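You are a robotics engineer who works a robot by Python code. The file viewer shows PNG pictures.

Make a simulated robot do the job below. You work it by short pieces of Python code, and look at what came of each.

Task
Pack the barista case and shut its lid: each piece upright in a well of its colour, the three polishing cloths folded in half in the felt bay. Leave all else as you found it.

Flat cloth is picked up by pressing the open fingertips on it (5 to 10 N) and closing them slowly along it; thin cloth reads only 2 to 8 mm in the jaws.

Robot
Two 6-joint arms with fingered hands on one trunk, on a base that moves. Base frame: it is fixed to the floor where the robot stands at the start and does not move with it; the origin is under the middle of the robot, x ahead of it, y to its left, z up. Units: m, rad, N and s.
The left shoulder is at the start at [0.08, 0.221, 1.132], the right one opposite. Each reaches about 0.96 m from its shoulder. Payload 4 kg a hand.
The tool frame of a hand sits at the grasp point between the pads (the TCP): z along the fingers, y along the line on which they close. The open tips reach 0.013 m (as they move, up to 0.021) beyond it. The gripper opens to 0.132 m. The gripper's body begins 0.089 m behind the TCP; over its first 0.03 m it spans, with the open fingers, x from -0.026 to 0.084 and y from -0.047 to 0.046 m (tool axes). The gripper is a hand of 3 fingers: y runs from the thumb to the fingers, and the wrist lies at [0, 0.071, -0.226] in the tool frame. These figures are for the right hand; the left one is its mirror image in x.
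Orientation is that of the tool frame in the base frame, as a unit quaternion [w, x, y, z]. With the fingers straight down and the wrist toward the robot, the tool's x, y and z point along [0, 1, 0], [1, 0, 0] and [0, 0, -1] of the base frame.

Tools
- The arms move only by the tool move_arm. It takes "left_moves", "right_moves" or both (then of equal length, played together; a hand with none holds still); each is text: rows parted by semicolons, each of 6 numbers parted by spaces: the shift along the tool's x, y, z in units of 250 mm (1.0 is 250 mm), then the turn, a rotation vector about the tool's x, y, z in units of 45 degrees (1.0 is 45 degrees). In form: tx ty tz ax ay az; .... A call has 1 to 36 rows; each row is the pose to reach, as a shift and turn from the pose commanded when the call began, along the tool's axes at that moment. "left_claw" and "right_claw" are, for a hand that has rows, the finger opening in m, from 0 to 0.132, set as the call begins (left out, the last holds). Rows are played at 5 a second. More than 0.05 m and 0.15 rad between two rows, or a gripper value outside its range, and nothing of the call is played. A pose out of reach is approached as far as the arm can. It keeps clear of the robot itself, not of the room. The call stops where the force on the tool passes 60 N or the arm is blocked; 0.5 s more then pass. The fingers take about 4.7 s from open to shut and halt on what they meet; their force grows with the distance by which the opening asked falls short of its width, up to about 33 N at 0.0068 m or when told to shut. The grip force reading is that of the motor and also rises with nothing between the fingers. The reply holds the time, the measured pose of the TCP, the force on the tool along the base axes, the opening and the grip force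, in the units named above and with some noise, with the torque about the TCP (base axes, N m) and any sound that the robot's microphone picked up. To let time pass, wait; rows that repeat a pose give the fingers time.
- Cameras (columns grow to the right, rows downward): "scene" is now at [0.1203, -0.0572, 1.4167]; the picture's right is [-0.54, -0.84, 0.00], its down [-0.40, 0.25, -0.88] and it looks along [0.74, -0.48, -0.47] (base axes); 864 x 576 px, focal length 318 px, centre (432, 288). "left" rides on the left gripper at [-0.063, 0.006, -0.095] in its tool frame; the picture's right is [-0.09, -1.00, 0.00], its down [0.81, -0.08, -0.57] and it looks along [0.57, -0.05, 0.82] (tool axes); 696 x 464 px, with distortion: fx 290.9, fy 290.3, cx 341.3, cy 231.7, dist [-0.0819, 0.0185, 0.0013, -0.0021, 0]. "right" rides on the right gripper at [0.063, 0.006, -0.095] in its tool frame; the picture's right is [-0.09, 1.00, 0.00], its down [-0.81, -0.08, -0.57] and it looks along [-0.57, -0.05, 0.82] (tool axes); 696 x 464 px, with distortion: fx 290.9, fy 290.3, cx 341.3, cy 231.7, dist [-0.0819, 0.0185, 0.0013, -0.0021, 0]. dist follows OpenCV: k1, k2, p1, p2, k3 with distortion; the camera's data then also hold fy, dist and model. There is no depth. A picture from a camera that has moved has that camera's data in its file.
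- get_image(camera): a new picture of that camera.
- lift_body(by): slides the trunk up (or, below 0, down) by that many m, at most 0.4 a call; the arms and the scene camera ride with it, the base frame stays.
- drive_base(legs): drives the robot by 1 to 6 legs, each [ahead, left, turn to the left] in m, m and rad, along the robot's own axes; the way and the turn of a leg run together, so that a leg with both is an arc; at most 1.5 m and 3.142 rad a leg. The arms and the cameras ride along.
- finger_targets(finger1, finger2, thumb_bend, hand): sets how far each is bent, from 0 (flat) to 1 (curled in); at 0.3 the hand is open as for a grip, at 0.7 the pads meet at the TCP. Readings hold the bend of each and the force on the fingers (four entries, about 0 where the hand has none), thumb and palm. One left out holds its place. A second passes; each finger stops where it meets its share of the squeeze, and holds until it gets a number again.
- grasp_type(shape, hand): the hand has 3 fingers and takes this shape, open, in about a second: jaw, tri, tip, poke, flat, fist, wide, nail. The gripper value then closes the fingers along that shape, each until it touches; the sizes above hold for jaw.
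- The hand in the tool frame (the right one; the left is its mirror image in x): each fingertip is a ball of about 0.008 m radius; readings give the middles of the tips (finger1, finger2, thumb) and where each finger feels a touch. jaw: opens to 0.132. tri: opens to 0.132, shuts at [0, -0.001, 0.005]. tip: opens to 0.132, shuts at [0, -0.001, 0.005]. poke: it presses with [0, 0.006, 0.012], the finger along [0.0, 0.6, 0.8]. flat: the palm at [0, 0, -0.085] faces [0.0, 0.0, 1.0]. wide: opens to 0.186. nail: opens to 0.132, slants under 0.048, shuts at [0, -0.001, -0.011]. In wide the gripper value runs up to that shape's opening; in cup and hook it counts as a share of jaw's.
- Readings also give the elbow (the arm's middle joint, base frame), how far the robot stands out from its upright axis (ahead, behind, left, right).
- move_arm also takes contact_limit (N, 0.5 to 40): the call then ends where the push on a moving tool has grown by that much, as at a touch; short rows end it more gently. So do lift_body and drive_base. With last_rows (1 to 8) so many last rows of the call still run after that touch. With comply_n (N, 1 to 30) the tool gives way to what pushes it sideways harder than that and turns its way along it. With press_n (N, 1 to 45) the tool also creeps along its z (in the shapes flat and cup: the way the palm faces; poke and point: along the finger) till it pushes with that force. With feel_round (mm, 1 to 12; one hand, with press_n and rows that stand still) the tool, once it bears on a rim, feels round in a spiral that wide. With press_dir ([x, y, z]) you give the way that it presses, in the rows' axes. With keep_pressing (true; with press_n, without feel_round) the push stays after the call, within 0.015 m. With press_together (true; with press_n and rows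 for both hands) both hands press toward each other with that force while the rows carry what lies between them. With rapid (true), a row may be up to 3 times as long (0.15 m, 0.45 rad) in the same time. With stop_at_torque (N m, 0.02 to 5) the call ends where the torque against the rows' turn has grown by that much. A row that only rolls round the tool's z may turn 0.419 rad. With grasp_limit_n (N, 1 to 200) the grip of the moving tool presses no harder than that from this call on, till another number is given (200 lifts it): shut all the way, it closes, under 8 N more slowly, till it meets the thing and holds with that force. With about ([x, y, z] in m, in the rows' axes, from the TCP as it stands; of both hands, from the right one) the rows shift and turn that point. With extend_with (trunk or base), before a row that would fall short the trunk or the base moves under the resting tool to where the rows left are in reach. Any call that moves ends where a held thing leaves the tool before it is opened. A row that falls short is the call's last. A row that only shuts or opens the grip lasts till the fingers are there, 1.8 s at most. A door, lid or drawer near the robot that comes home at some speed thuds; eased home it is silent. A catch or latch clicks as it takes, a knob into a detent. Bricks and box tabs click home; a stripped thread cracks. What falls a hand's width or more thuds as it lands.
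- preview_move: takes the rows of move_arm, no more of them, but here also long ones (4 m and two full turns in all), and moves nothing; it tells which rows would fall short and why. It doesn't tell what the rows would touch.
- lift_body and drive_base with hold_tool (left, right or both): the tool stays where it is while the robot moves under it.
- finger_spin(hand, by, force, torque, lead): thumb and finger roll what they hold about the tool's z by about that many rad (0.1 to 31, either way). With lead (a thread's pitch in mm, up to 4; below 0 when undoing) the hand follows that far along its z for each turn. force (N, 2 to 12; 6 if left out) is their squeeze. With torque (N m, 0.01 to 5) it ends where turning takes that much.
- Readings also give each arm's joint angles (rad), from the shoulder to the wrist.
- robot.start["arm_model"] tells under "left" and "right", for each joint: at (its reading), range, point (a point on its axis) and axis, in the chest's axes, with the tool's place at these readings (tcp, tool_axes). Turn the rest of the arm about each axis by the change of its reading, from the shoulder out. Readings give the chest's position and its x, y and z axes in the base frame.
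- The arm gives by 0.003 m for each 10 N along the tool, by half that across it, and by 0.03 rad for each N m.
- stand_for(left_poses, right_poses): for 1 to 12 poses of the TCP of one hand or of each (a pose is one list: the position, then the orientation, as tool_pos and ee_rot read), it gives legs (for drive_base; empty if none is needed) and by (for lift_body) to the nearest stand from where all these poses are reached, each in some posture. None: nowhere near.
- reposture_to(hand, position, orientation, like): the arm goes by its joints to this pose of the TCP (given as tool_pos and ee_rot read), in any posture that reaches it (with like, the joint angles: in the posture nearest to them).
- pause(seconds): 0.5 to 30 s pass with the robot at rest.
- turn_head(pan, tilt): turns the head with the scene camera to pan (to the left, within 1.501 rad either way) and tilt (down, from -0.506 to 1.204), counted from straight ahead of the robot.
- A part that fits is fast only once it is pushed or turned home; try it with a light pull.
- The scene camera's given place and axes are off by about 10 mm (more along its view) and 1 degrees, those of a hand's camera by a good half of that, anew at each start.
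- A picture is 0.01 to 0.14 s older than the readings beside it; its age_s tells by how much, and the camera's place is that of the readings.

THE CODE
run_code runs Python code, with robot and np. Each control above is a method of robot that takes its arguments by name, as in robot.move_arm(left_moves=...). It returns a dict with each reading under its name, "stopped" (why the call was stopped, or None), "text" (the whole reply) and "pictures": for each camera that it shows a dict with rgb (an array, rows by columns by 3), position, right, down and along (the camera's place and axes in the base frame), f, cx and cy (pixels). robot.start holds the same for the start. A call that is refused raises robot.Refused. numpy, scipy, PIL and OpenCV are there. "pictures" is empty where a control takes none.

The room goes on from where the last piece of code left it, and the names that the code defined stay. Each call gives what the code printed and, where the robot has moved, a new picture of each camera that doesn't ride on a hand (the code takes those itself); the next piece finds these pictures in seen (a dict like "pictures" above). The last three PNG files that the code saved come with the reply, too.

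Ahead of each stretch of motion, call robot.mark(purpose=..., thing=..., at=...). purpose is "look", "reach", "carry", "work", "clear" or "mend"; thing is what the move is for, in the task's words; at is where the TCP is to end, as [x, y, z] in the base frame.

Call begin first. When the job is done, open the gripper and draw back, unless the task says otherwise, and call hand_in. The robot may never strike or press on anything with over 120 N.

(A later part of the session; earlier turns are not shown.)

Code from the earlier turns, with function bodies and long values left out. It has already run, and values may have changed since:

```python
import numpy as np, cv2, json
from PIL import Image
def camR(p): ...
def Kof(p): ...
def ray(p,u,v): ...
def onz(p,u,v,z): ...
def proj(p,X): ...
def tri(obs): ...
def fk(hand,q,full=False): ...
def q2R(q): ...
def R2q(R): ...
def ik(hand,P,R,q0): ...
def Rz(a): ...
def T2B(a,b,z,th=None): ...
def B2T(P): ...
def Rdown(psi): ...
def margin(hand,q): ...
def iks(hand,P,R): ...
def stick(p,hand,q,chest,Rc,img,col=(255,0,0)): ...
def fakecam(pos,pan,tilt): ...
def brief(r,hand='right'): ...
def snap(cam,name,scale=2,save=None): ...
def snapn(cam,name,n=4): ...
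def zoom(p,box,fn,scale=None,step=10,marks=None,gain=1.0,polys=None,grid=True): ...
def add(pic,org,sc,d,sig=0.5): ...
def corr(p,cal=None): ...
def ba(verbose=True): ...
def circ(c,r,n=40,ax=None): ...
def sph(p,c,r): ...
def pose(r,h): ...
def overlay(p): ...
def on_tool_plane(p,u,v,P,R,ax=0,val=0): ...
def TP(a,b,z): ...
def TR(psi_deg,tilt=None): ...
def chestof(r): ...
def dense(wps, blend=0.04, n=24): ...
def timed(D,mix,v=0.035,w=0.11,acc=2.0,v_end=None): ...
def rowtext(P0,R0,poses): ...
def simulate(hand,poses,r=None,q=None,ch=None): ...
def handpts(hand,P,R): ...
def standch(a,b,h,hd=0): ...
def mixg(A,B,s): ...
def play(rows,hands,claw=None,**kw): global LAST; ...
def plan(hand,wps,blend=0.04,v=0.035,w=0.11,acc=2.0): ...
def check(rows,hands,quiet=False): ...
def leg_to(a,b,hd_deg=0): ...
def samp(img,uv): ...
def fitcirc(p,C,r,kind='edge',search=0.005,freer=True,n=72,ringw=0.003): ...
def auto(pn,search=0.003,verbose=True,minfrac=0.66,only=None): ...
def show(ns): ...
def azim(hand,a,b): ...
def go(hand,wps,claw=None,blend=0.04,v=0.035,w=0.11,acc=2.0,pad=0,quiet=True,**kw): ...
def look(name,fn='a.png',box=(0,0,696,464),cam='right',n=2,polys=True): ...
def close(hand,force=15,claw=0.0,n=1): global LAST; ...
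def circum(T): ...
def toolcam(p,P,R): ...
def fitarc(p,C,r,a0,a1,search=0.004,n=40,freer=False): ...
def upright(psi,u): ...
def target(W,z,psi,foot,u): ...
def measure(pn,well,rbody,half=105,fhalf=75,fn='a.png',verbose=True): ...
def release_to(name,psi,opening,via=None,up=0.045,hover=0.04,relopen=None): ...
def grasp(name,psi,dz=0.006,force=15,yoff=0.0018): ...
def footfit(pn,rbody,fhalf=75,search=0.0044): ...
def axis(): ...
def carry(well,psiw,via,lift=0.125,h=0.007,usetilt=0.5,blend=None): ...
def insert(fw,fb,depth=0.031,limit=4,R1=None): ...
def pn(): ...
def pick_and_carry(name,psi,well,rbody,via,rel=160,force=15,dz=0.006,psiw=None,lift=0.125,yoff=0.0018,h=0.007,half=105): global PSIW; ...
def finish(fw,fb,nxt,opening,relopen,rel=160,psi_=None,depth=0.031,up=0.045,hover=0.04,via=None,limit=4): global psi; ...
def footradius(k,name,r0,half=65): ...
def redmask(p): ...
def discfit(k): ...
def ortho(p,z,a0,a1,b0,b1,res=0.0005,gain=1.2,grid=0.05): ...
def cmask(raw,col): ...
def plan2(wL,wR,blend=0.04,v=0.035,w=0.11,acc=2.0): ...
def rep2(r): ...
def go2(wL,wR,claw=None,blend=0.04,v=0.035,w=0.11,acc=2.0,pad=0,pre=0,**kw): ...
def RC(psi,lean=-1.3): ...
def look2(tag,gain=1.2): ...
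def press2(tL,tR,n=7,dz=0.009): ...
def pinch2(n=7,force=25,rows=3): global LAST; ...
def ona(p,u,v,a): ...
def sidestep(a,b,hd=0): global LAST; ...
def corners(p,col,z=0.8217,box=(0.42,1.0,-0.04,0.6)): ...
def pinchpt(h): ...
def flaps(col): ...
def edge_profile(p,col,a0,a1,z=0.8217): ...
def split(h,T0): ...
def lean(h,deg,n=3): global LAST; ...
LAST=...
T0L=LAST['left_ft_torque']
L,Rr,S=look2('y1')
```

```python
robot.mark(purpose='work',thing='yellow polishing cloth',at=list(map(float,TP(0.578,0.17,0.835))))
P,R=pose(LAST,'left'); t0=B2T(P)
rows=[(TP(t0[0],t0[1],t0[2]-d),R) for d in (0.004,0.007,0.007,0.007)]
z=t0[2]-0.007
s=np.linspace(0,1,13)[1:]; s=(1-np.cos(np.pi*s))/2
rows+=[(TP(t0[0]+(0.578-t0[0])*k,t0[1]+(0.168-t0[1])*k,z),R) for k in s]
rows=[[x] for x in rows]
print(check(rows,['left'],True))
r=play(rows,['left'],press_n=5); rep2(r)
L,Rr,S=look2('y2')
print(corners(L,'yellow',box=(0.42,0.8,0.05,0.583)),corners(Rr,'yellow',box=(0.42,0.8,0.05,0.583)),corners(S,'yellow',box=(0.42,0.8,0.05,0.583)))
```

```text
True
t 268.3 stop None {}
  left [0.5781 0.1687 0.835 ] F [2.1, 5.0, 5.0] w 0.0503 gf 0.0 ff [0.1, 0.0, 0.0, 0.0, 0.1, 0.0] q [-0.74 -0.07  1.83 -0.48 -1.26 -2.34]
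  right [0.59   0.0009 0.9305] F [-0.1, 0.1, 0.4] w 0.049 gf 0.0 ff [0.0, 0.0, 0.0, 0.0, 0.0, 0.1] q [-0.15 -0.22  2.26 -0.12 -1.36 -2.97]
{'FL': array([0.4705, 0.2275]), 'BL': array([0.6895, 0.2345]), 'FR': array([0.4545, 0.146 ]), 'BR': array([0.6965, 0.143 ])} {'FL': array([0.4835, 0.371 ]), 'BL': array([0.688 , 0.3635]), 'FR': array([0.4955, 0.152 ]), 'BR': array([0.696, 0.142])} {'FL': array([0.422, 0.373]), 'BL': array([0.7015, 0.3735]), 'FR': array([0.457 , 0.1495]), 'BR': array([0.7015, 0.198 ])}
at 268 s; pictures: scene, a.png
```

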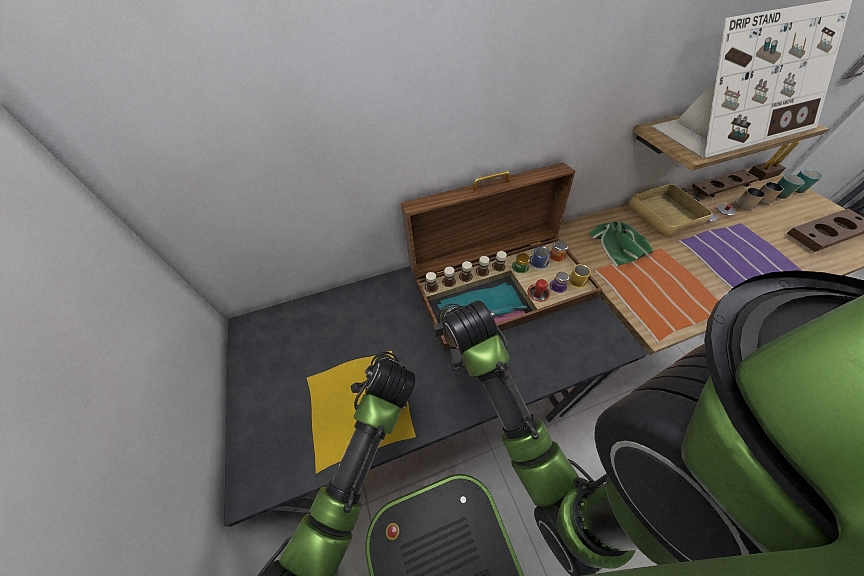

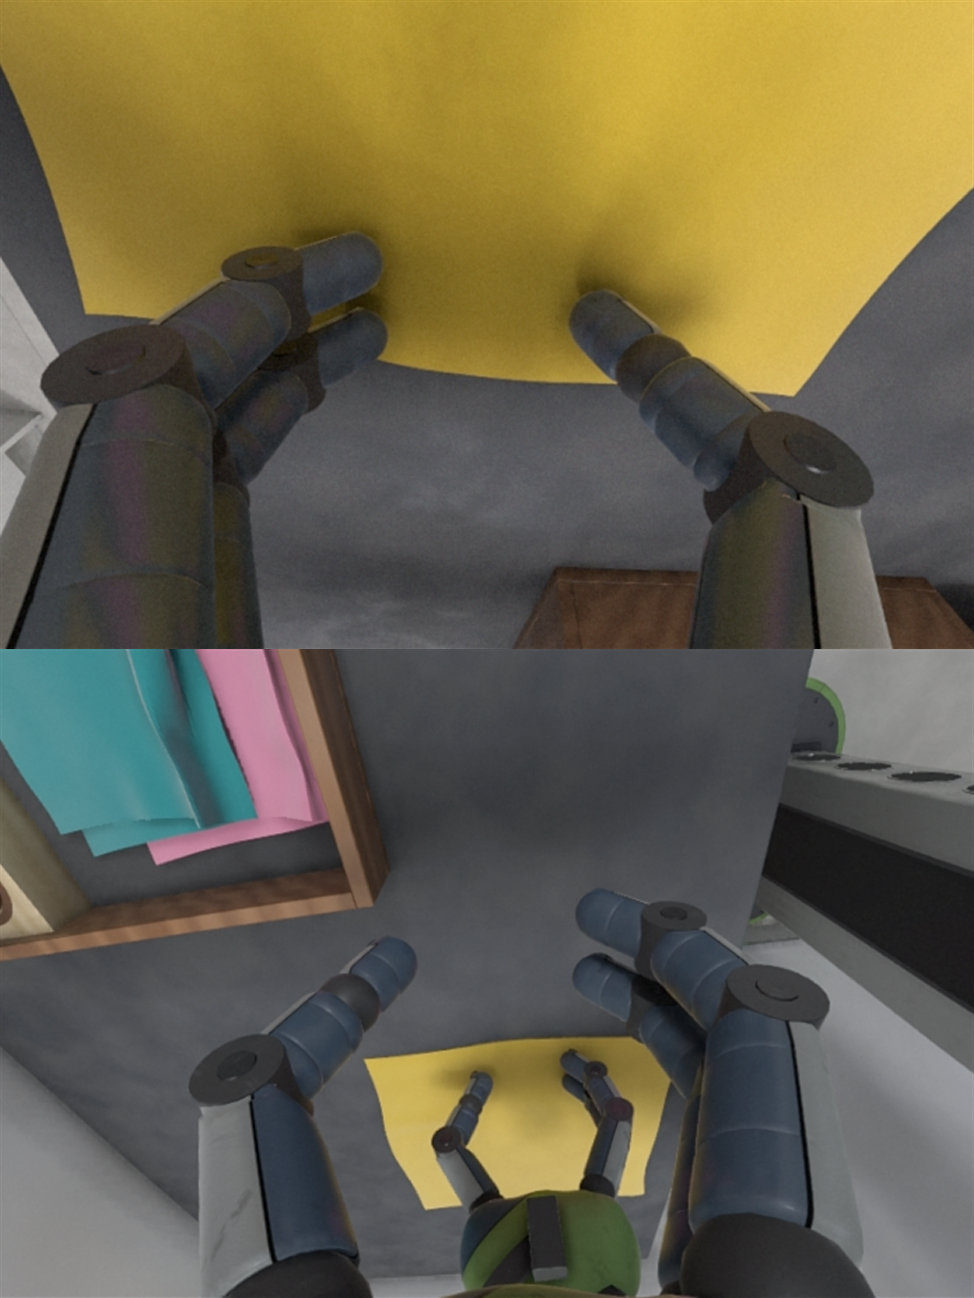

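```python
robot.mark(purpose='reach',thing='yellow polishing cloth',at=list(map(float,TP(0.5755,0.352,0.836))))
RLc=RC(182,-0.65); RRc=RC(178,-0.65)
go2([(TP(0.578,0.172,0.868),RLc),(TP(0.5765,0.345,0.872),RLc),(TP(0.5755,0.352,0.8435),RLc)],[(TP(0.589,0.003,0.925),RRc),(TP(0.578,0.155,0.885),RRc),(TP(0.5755,0.168,0.8435),RRc)],blend=0.02,v=0.03)
T0L=LAST['left_ft_torque']; T0R=LAST['right_ft_torque']
L,Rr,S=look2('y3')
flaps('yellow')
```

```text
t 270.8 stop None {}
  left [0.5762 0.3515 0.8411] F [1.5, 1.1, 0.5] w 0.0507 gf 0.2 ff [0.0, 0.1, 0.0, 0.0, 0.0, 0.0] q [-0.2  -0.3   2.06 -0.16 -1.09 -2.88]
  right [0.5759 0.1684 0.8432] F [-0.5, 0.6, 1.1] w 0.049 gf 0.1 ff [0.0, 0.1, 0.0, 0.1, 0.0, 0.0] q [-0.68 -0.12  1.91 -0.45 -1.26 -2.41]
left pinch [0.5774 0.3514 0.8368] corners [0.4615 0.3855] [0.6995 0.3795] near 0.1159 far 0.1221
right pinch [0.5761 0.1685 0.8383] corners [0.4565 0.148 ] [0.697 0.143] near 0.1196 far 0.1209
at 271 s; pictures: scene, a.png
```

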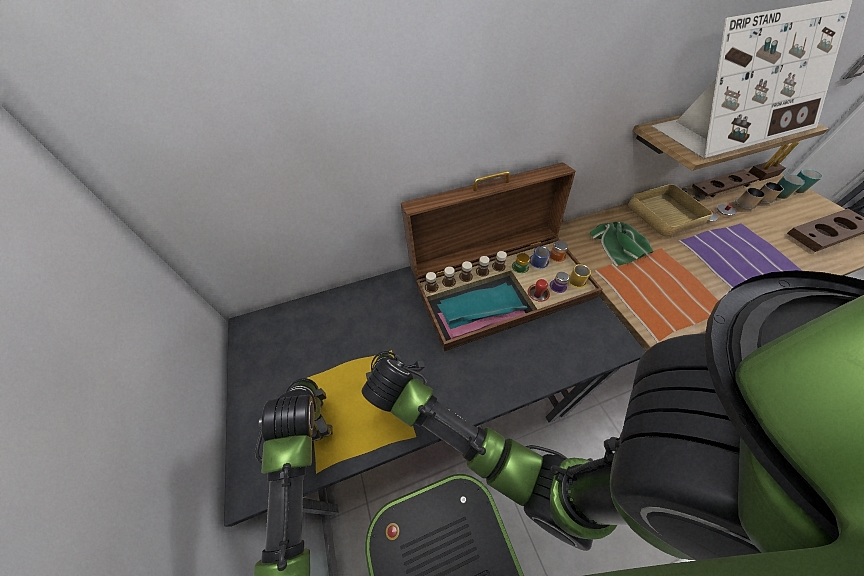

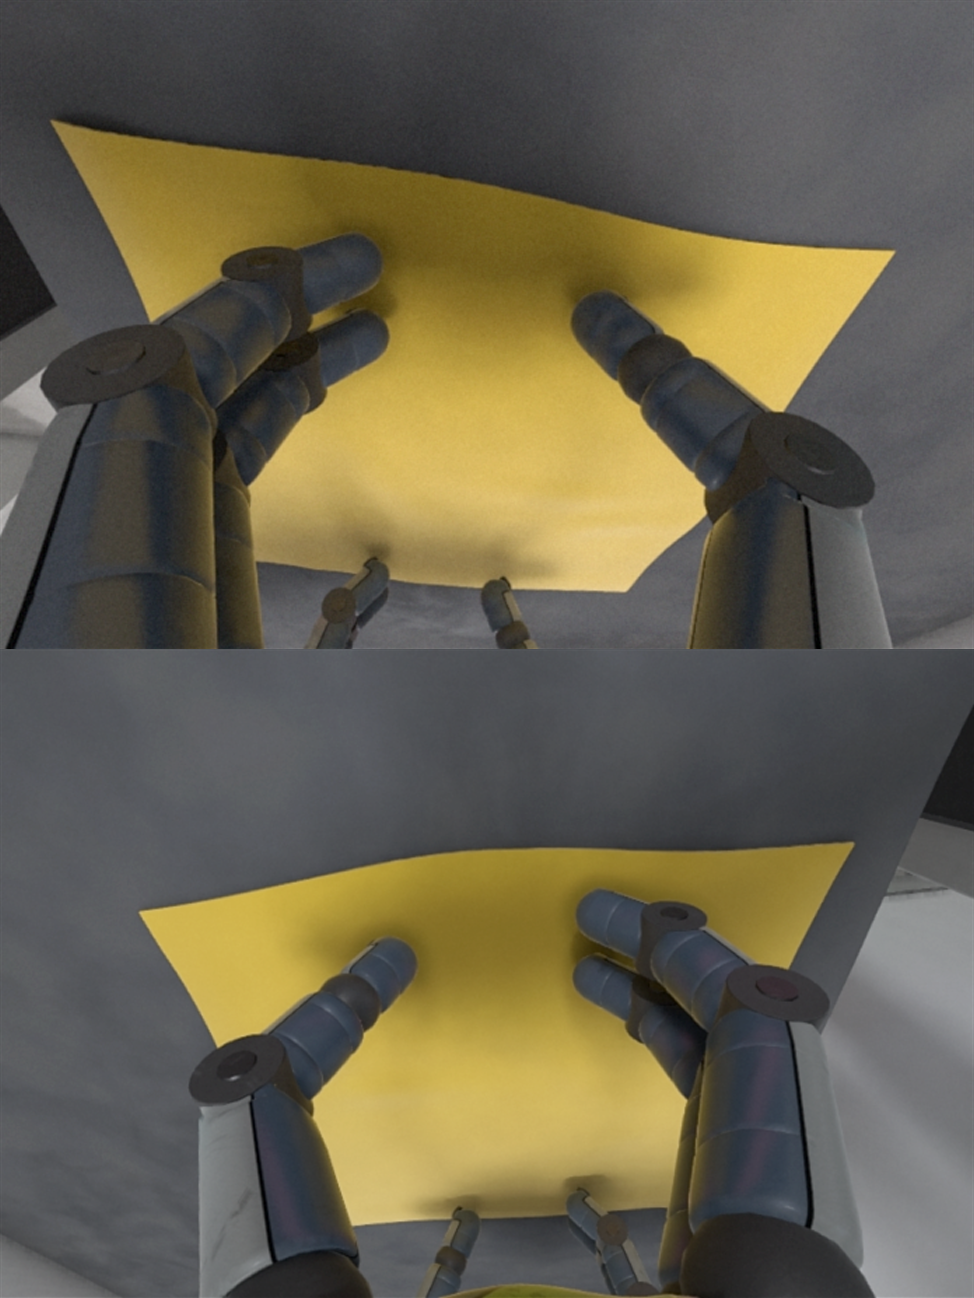

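```python
robot.mark(purpose='work',thing='yellow polishing cloth',at=list(map(float,TP(0.582,0.352,0.835))))
r=press2(TP(0.5762+0.006,0.352,0.8345),TP(0.5759+0.004,0.168,0.8355),n=7)
split('left',T0L); split('right',T0R)
L,Rr,S=look2('y4'); flaps('yellow')
```

```text
t 272.5 stop None {}
  left [0.5803 0.3514 0.8349] F [-2.1, 2.7, 8.0] w 0.0493 gf 0.1 ff [0.0, 0.0, 0.1, 0.1, 0.1, 0.1] q [-0.2  -0.29  2.03 -0.17 -1.07 -2.88]
  right [0.579  0.1678 0.8363] F [-2.2, -0.7, 7.6] w 0.0503 gf 0.1 ff [0.1, 0.0, 0.0, 0.0, 3.3, 0.1] q [-0.67 -0.12  1.88 -0.45 -1.23 -2.4 ]
left F 8.0 torque about tool x 0.095 thumb minus fingers N 2.9
right F 7.6 torque about tool x 0.095 thumb minus fingers N 2.8
left pinch [0.5803 0.3515 0.8306] corners [0.4615 0.3855] [0.6995 0.3795] near 0.1188 far 0.1192
right pinch [0.5792 0.1678 0.8317] corners [0.4565 0.148 ] [0.6975 0.1435] near 0.1227 far 0.1183
at 272 s; pictures: scene, a.png
```

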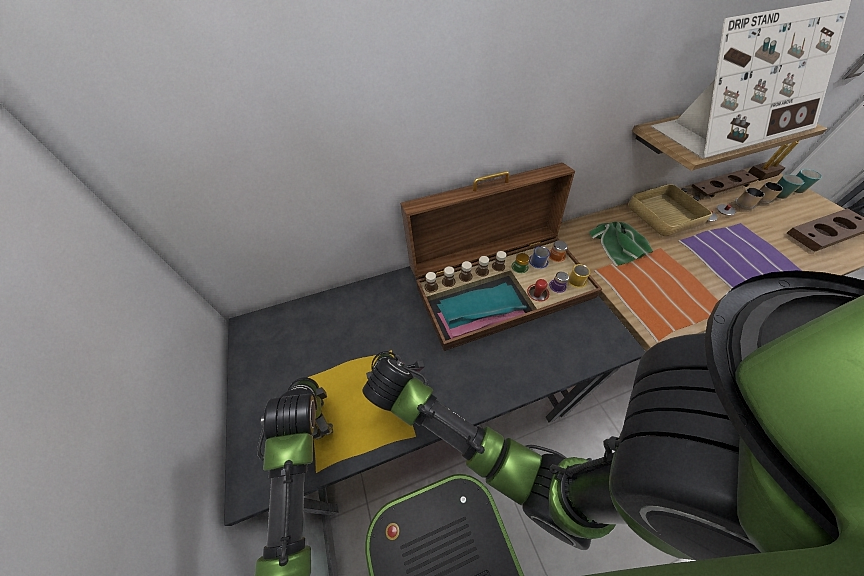

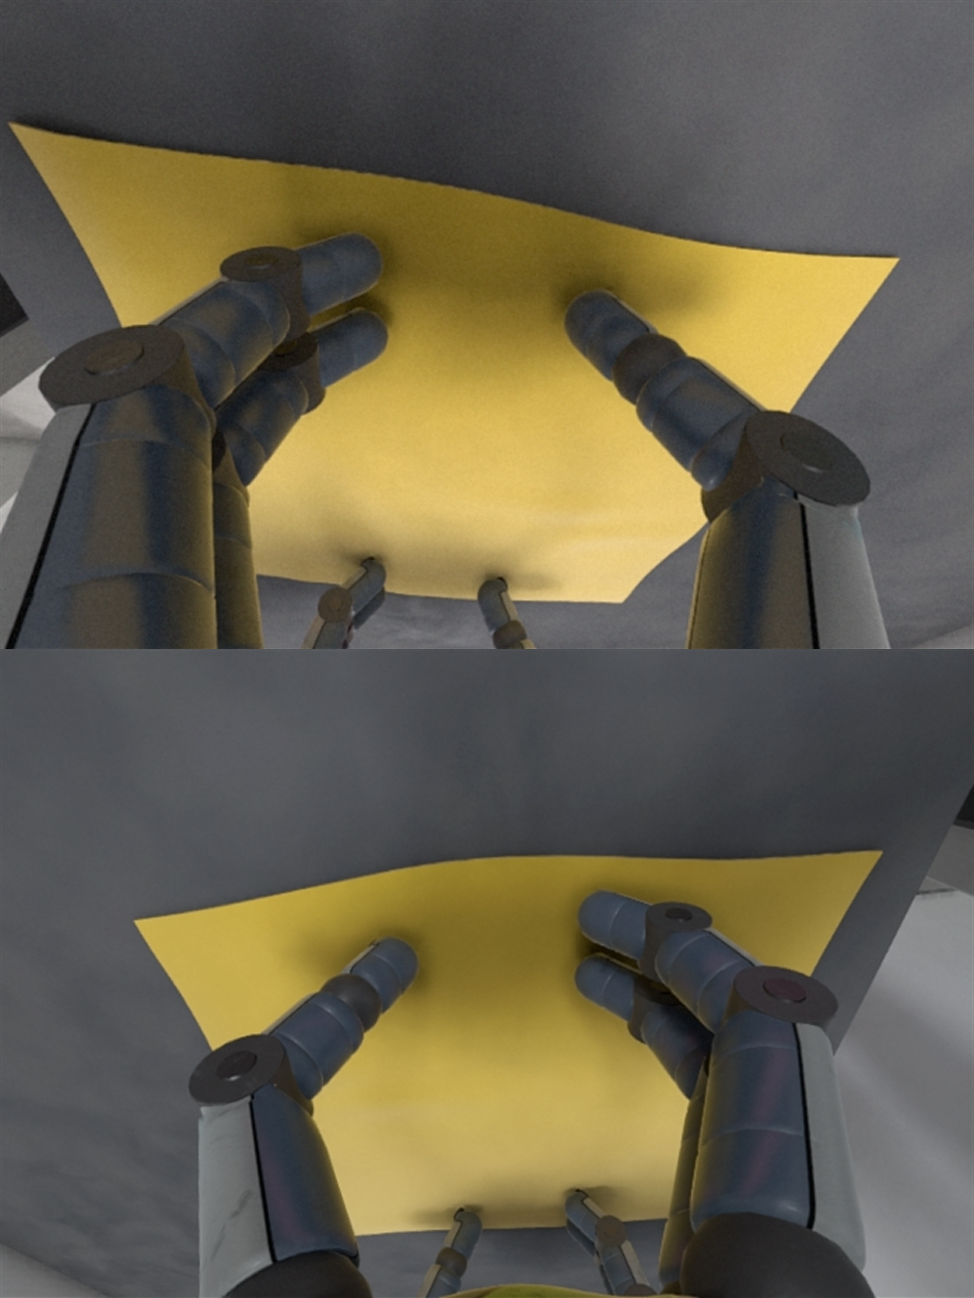

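```python
r=pinch2()
L,Rr,S=look2('y5'); flaps('yellow')
```

```text
t 276.8 stop None {}
  left [0.5817 0.3513 0.8347] F [1.8, -0.1, 6.3] w 0.0051 gf 25.4 ff [0.0, 0.0, 0.0, 0.0, 0.1, 0.0] q [-0.2  -0.29  2.03 -0.16 -1.06 -2.88]
  right [0.5793 0.1678 0.8346] F [-1.2, 0.1, 7.3] w 0.0071 gf 25.2 ff [0.0, 0.0, 0.1, 0.1, 0.0, 0.0] q [-0.67 -0.12  1.87 -0.45 -1.23 -2.4 ]
[[-0.0114, 0.0003, 0.0001], [0.013, -0.0026, 0.0025], [-0.0002, -0.0075, -0.0009]] [[0.0123, 0.0183, 0.0041], [-0.0123, 0.0188, 0.0034], [-0.0002, 0.0081, -0.0014]]
left pinch [0.586  0.3512 0.8345] corners [0.489 0.393] [0.688  0.3635] near 0.097 far 0.102
right pinch [0.566  0.1683 0.8336] corners [0.4615 0.1585] [0.645  0.1305] near 0.1045 far 0.079
at 277 s; pictures: scene, a.png
```

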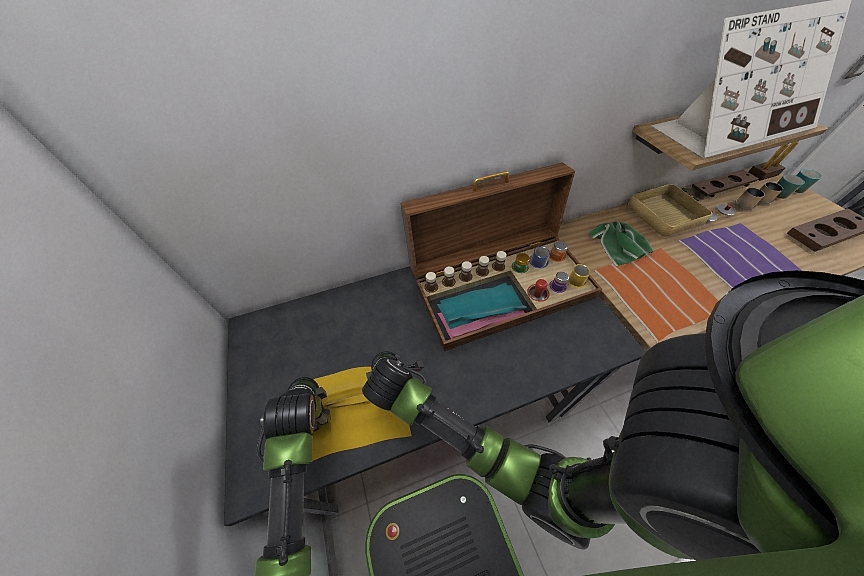

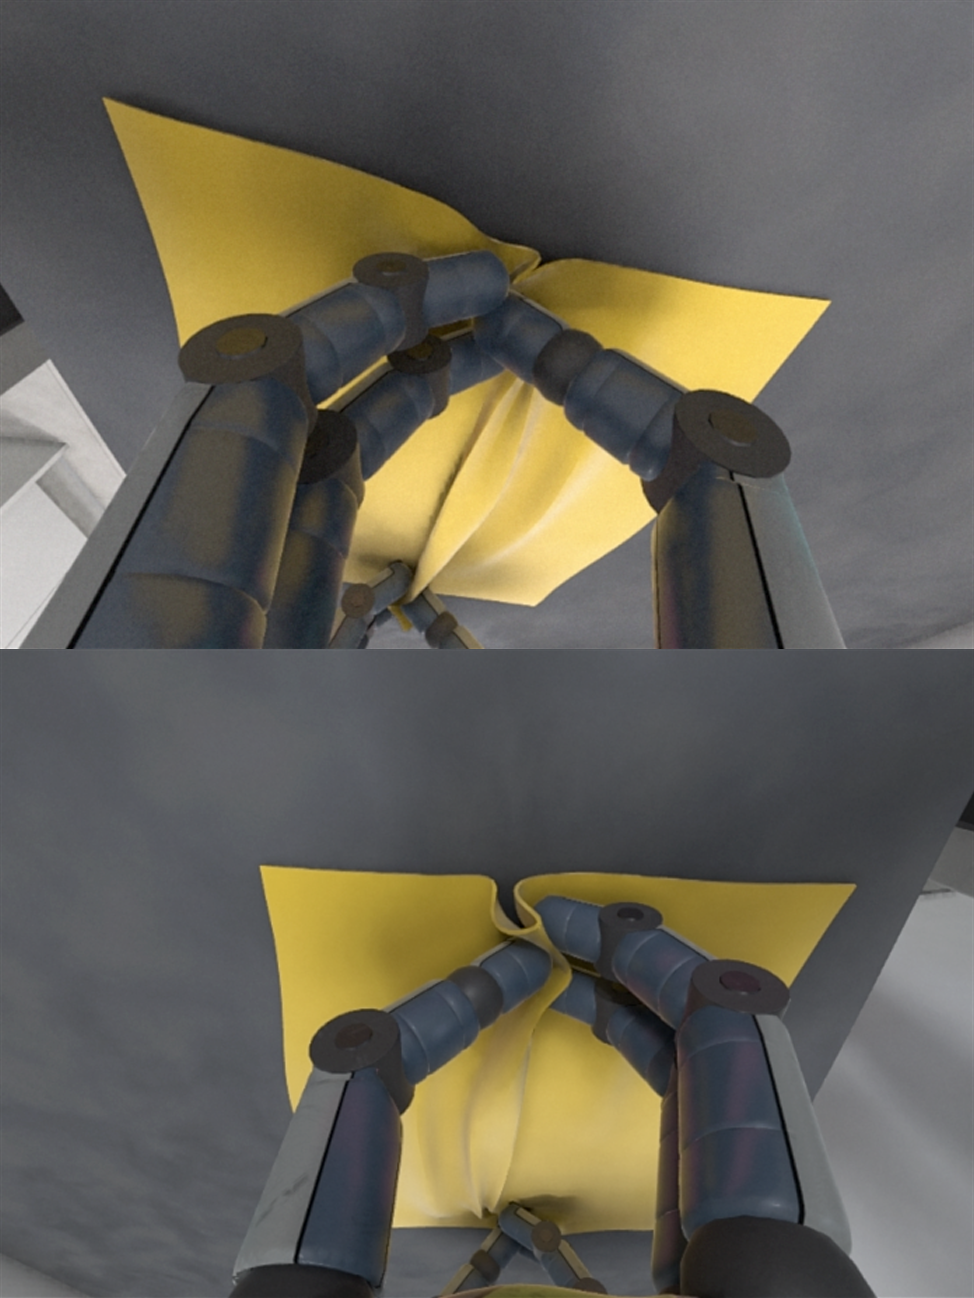

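```python
zoom(L,(270,130,470,330),'b.png',scale=5,grid=False,gain=1.4); zoom(Rr,(300,340,440,464),'c.png',scale=7,grid=False,gain=1.2)
im,raw,A,B=ortho(S,0.822,0.44,0.72,0.10,0.42,0.0004); Image.fromarray(im).save('d.png')
```

```text
at 277 s; pictures: b.png, c.png, d.png
```

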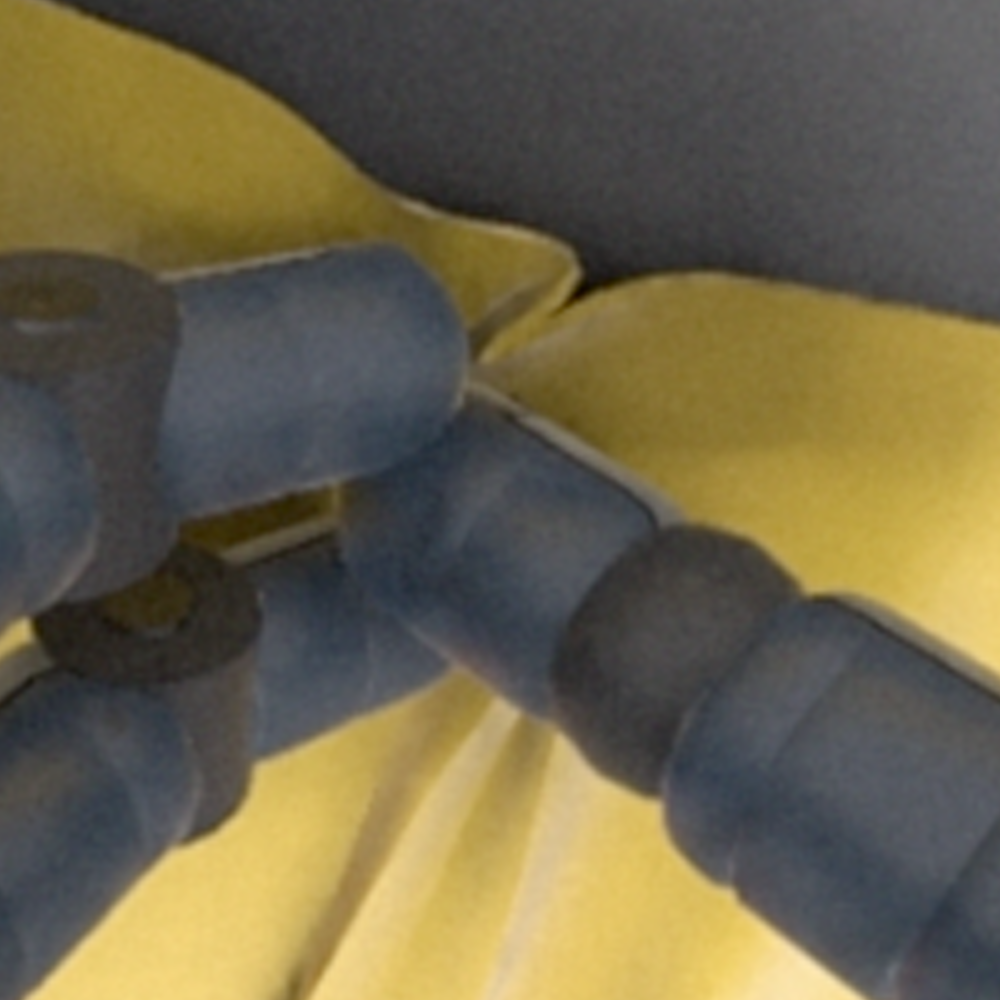

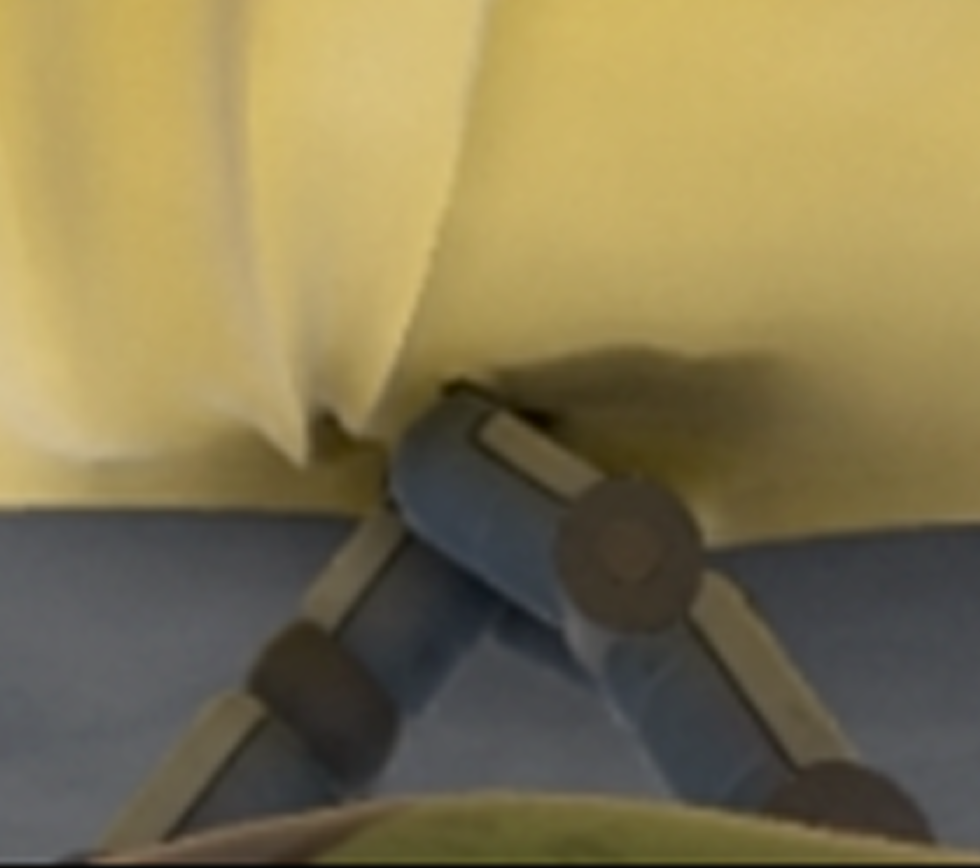

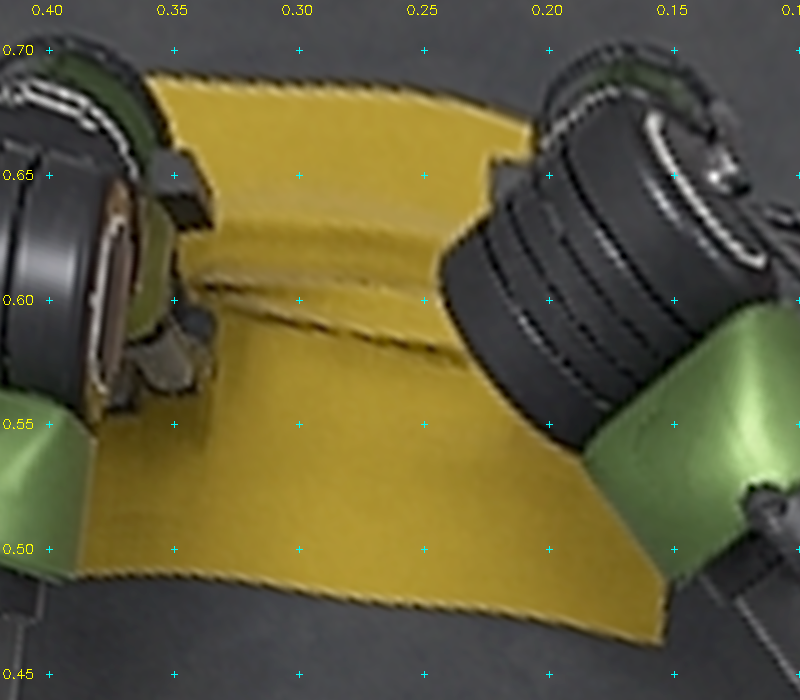

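```python
robot.mark(purpose='carry',thing='yellow polishing cloth',at=list(map(float,TP(0.582,0.351,0.857))))
PL,RL=pose(LAST,'left'); PR,RR=pose(LAST,'right')
up=np.array([0,0,1.])
r=play([[(PL+up*d,RL),(PR+up*d,RR)] for d in (0.007,0.015,0.022)],['left','right']); rep2(r)
L,Rr,S=look2('y6'); flaps('yellow'); print(LAST['left_fingertips'])
```

```text
t 277.9 stop None {}
  left [0.5823 0.3518 0.8534] F [1.2, 0.9, 0.1] w 0.0031 gf 24.7 ff [0.0, 0.0, 0.0, 0.0, 0.0, 0.1] q [-0.2  -0.28  2.08 -0.16 -1.13 -2.89]
  right [0.5797 0.1679 0.8534] F [-0.2, 1.0, 0.3] w 0.0058 gf 24.9 ff [0.0, 0.0, 0.0, 0.0, 0.0, 0.1] q [-0.67 -0.11  1.93 -0.44 -1.28 -2.43]
left pinch [0.5859 0.3521 0.8527] corners [0.494  0.3945] [0.687  0.3615] near 0.0919 far 0.1011
right pinch [0.5672 0.1686 0.8523] corners [0.465  0.1585] [0.6415 0.1295] near 0.1022 far 0.0743
[[-0.0118, 0.0007, 0.0006], [0.0113, -0.0032, 0.0035], [0.0, -0.0061, -0.0008]]
at 278 s; pictures: scene, a.png
```

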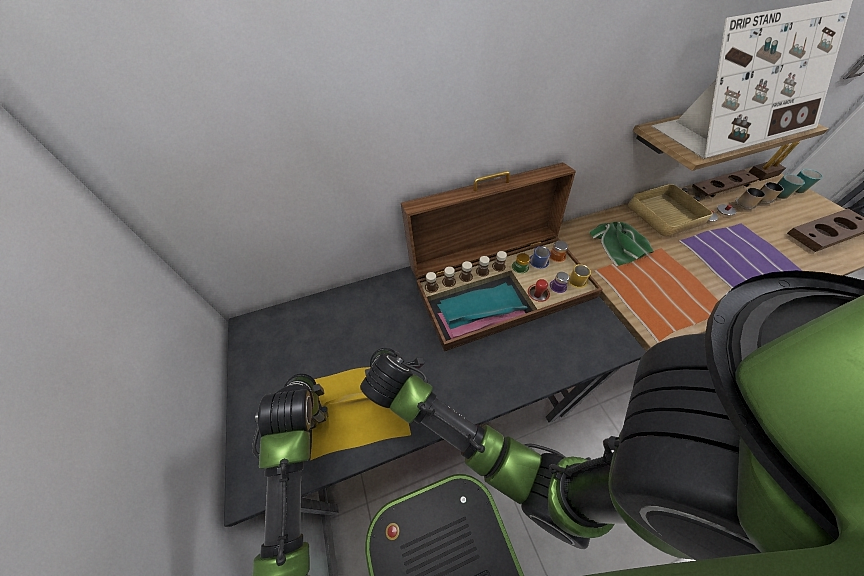

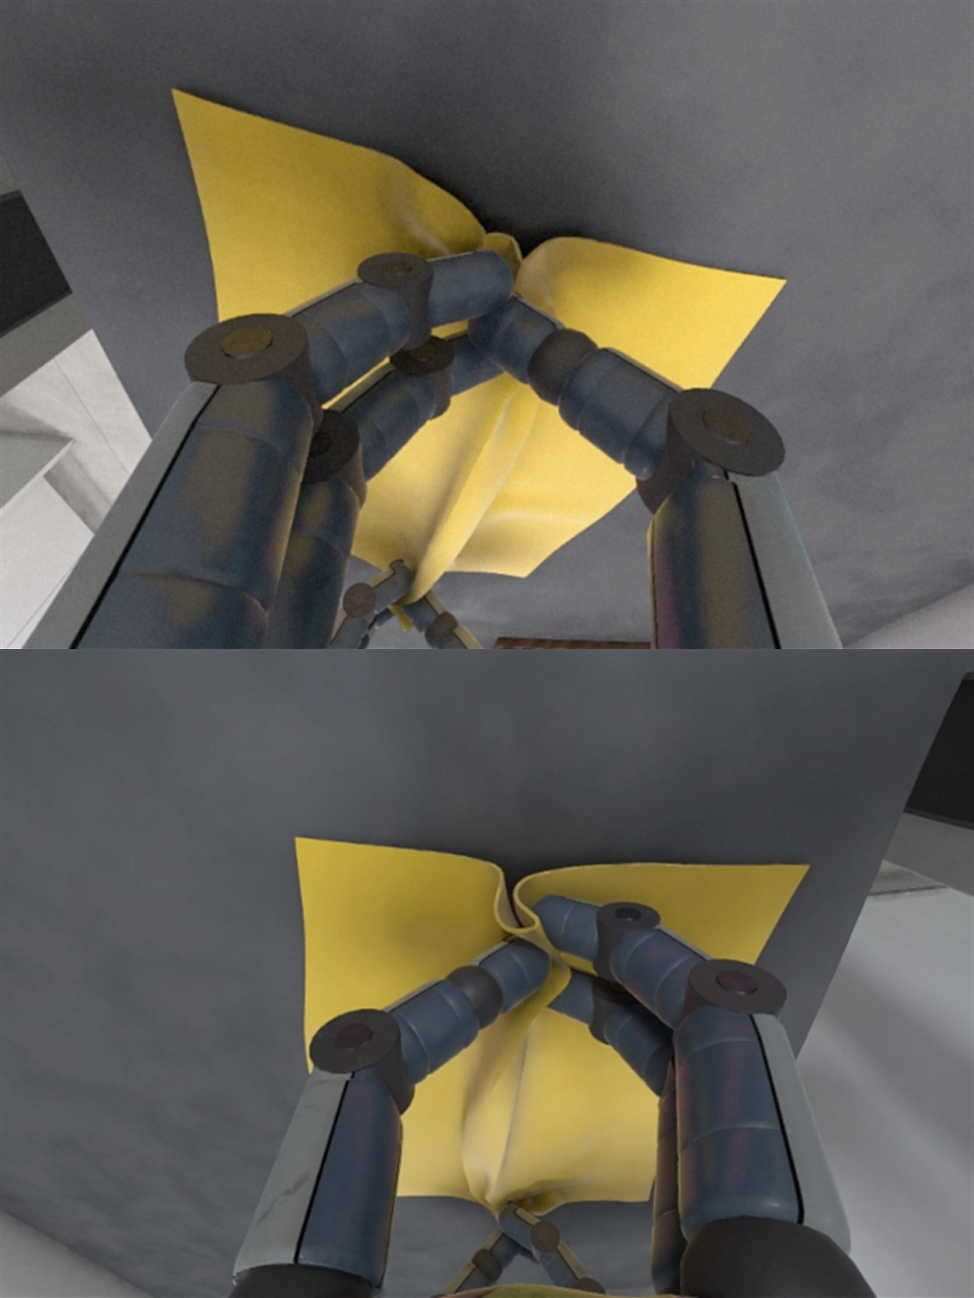

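```python
def tcp_for(h,pt,R):
    c=pinchpt(h)[1]; return TP(*pt)-R@c
bb=B2T(LAST['chest position'])[1]
RL1=RC(182,0); RR1=RC(178,0)
robot.mark(purpose='carry',thing='yellow polishing cloth',at=list(map(float,tcp_for('left',(0.735,bb+0.093,1.0),RL1))))
wL=[(tcp_for('left',(0.580,0.350,0.965),RL1),RL1),(tcp_for('left',(0.735,bb+0.093,1.005),RL1),RL1)]
wR=[(tcp_for('right',(0.576,0.166,0.965),RR1),RR1),(tcp_for('right',(0.735,bb-0.091,1.005),RR1),RR1)]
go2(wL,wR,blend=0.035,v=0.022,pad=1)
L,Rr,S=look2('y7'); print(B2T(pinchpt('left')[0]),B2T(pinchpt('right')[0]))
```

```text
t 281.6 stop None {}
  left [0.7312 0.2747 1.0053] F [1.2, 1.7, 0.1] w 0.0027 gf 25.0 ff [0.0, 0.0, 0.0, 0.0, 0.0, 0.1] q [-0.31  0.26  1.94 -0.22 -1.54 -2.87]
  right [0.7468 0.0898 1.0069] F [-0.9, 0.2, 0.1] w 0.0058 gf 25.0 ff [0.1, 0.1, 0.0, 0.1, 0.1, 0.0] q [-0.3   0.3   1.9  -0.21 -1.52 -2.87]
[0.7351 0.275  1.0046] [0.7343 0.0905 1.0056]
at 282 s; pictures: scene, a.png
```

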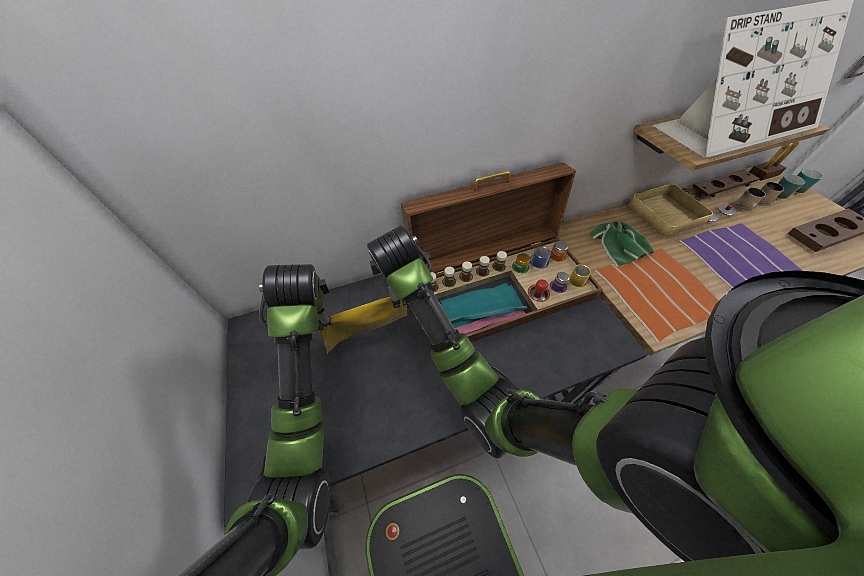

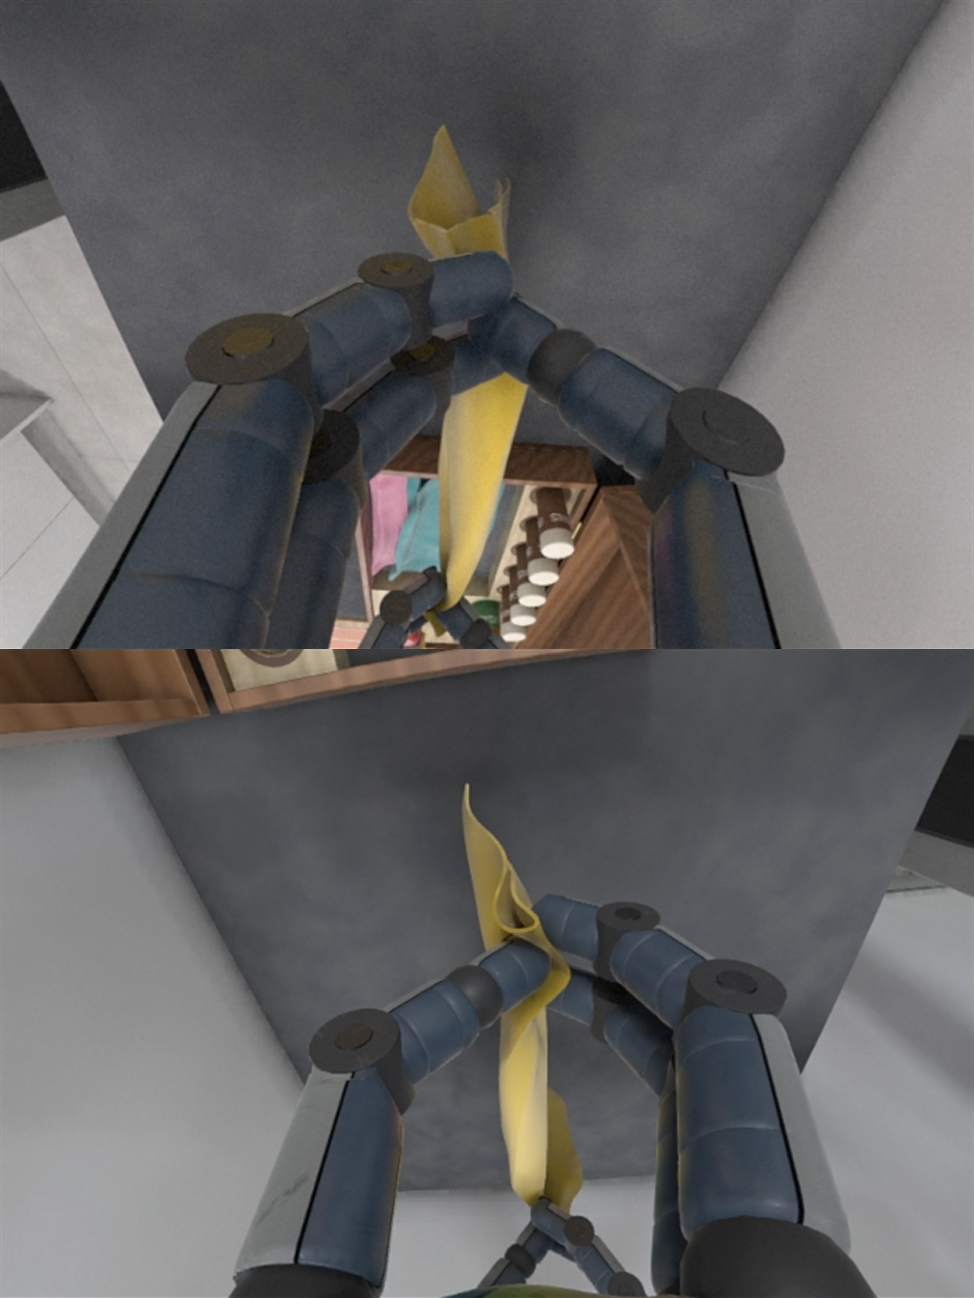

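```python
zoom(S,(300,270,430,370),'b.png',scale=8,grid=True,gain=1.4); zoom(L,(270,70,400,200),'c.png',scale=7,grid=True,gain=1.4); zoom(Rr,(310,80,440,220),'d.png',scale=7,grid=True,gain=1.4)
```

```text
at 282 s; pictures: b.png, c.png, d.png
```

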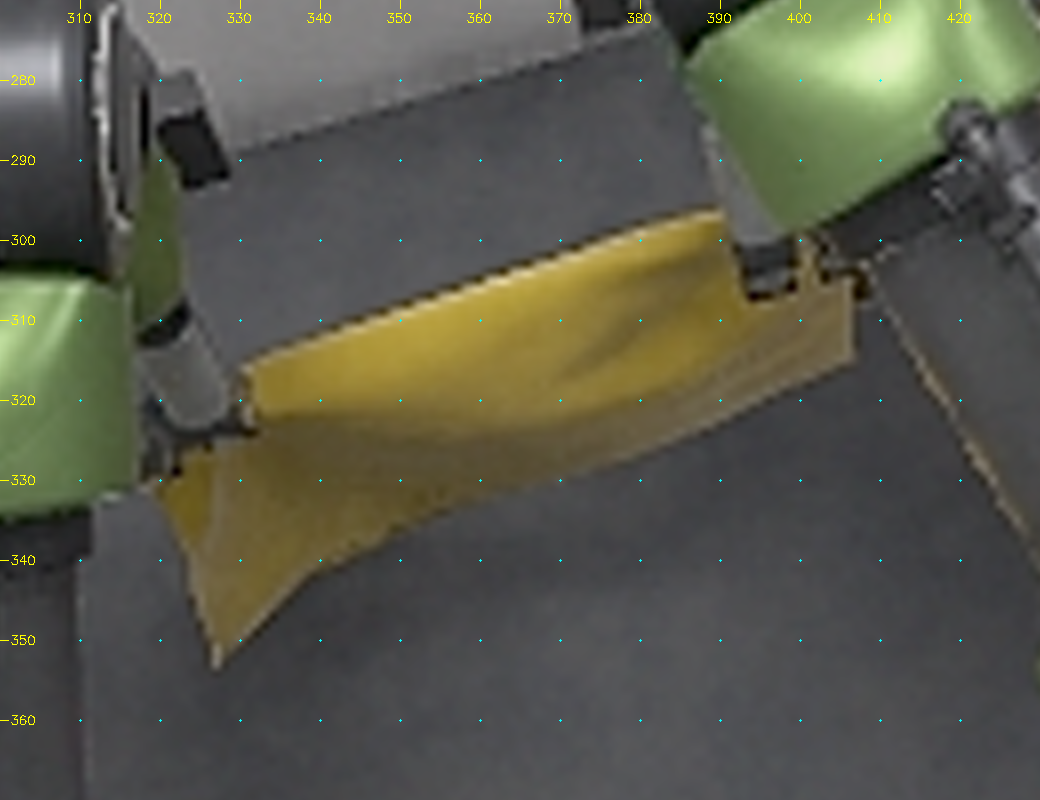

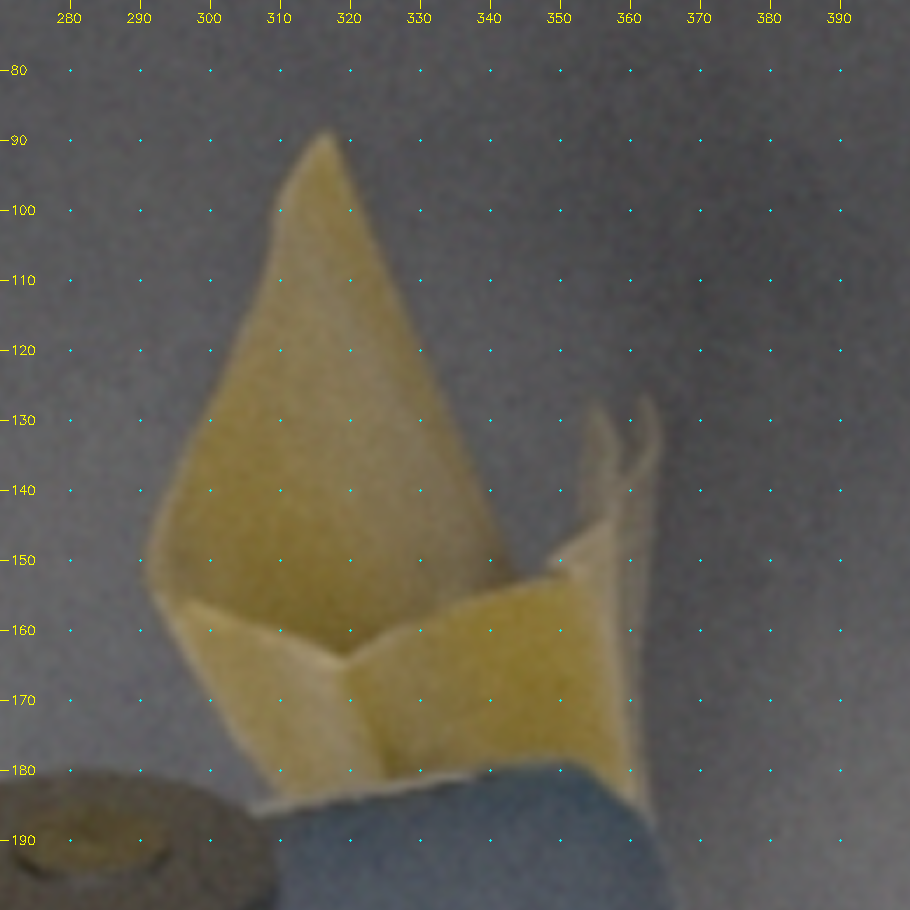

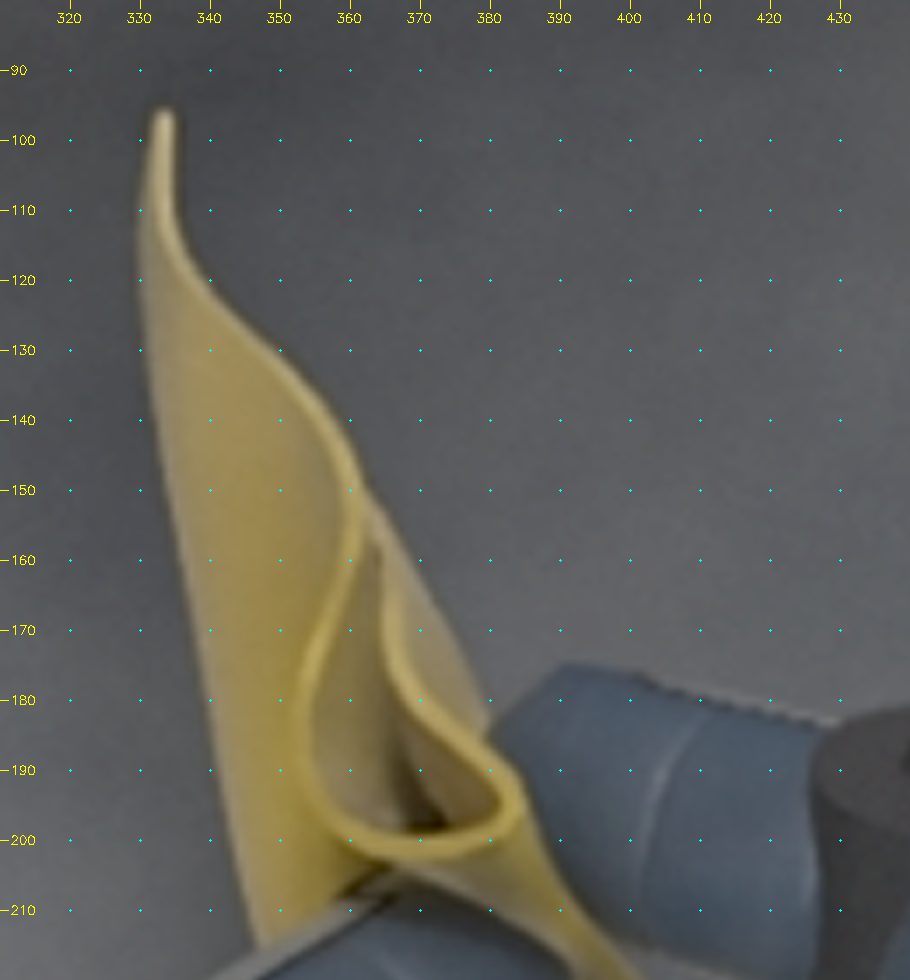

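```python
X,e=tri([(L,316.5,88.5),(S,327,354)]); print('near-left corner',B2T(X),e)
for uv in [(355.5,127),(362,126)]:
    o,d=ray(L,*uv)
    for z in (0.87,0.88,0.89): print(uv,z,B2T(onz(L,*uv,z)).round(4))
# right corners
for z in (0.88,0.89,0.90,0.91,0.92): 
    X=onz(Rr,333.5,95.5,z); print('far-right',z,B2T(X).round(4),proj(S,X[None]).round(1))
for z in (0.88,0.89,0.90,0.91,0.92): 
    X=onz(S,406.5,314.5,z); print('near-right',z,B2T(X).round(4),proj(Rr,X[None]).round(1))
zoom(Rr,(340,290,440,420),'b.png',scale=7,grid=True,gain=1.4)
```

```text
near-left corner [0.7116 0.3025 0.888 ] [0.0007, 0.0007]
(355.5, 127) 0.87 [0.7415 0.2768 0.87  ]
(355.5, 127) 0.88 [0.7408 0.2794 0.88  ]
(355.5, 127) 0.89 [0.74  0.282 0.89 ]
(362, 126) 0.87 [0.7463 0.2782 0.87  ]
(362, 126) 0.88 [0.7453 0.2807 0.88  ]
(362, 126) 0.89 [0.7444 0.2832 0.89  ]
far-right 0.88 [0.7557 0.0561 0.88  ] [[412.  314.1]]
far-right 0.89 [0.7551 0.0545 0.89  ] [[412.3 312.2]]
far-right 0.9 [0.7545 0.0529 0.9   ] [[412.7 310.3]]
far-right 0.91 [0.7539 0.0513 0.91  ] [[413.  308.3]]
far-right 0.92 [0.7533 0.0497 0.92  ] [[413.4 306.3]]
near-right 0.88 [0.7598 0.0711 0.88  ] [[331.  116.8]]
near-right 0.89 [0.7535 0.0722 0.89  ] [[339.1 120.4]]
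near-right 0.9 [0.7472 0.0732 0.9   ] [[347.8 124.4]]
near-right 0.91 [0.7409 0.0743 0.91  ] [[357.3 128.7]]
near-right 0.92 [0.7346 0.0753 0.92  ] [[367.7 133.4]]
at 282 s; pictures: b.png
```

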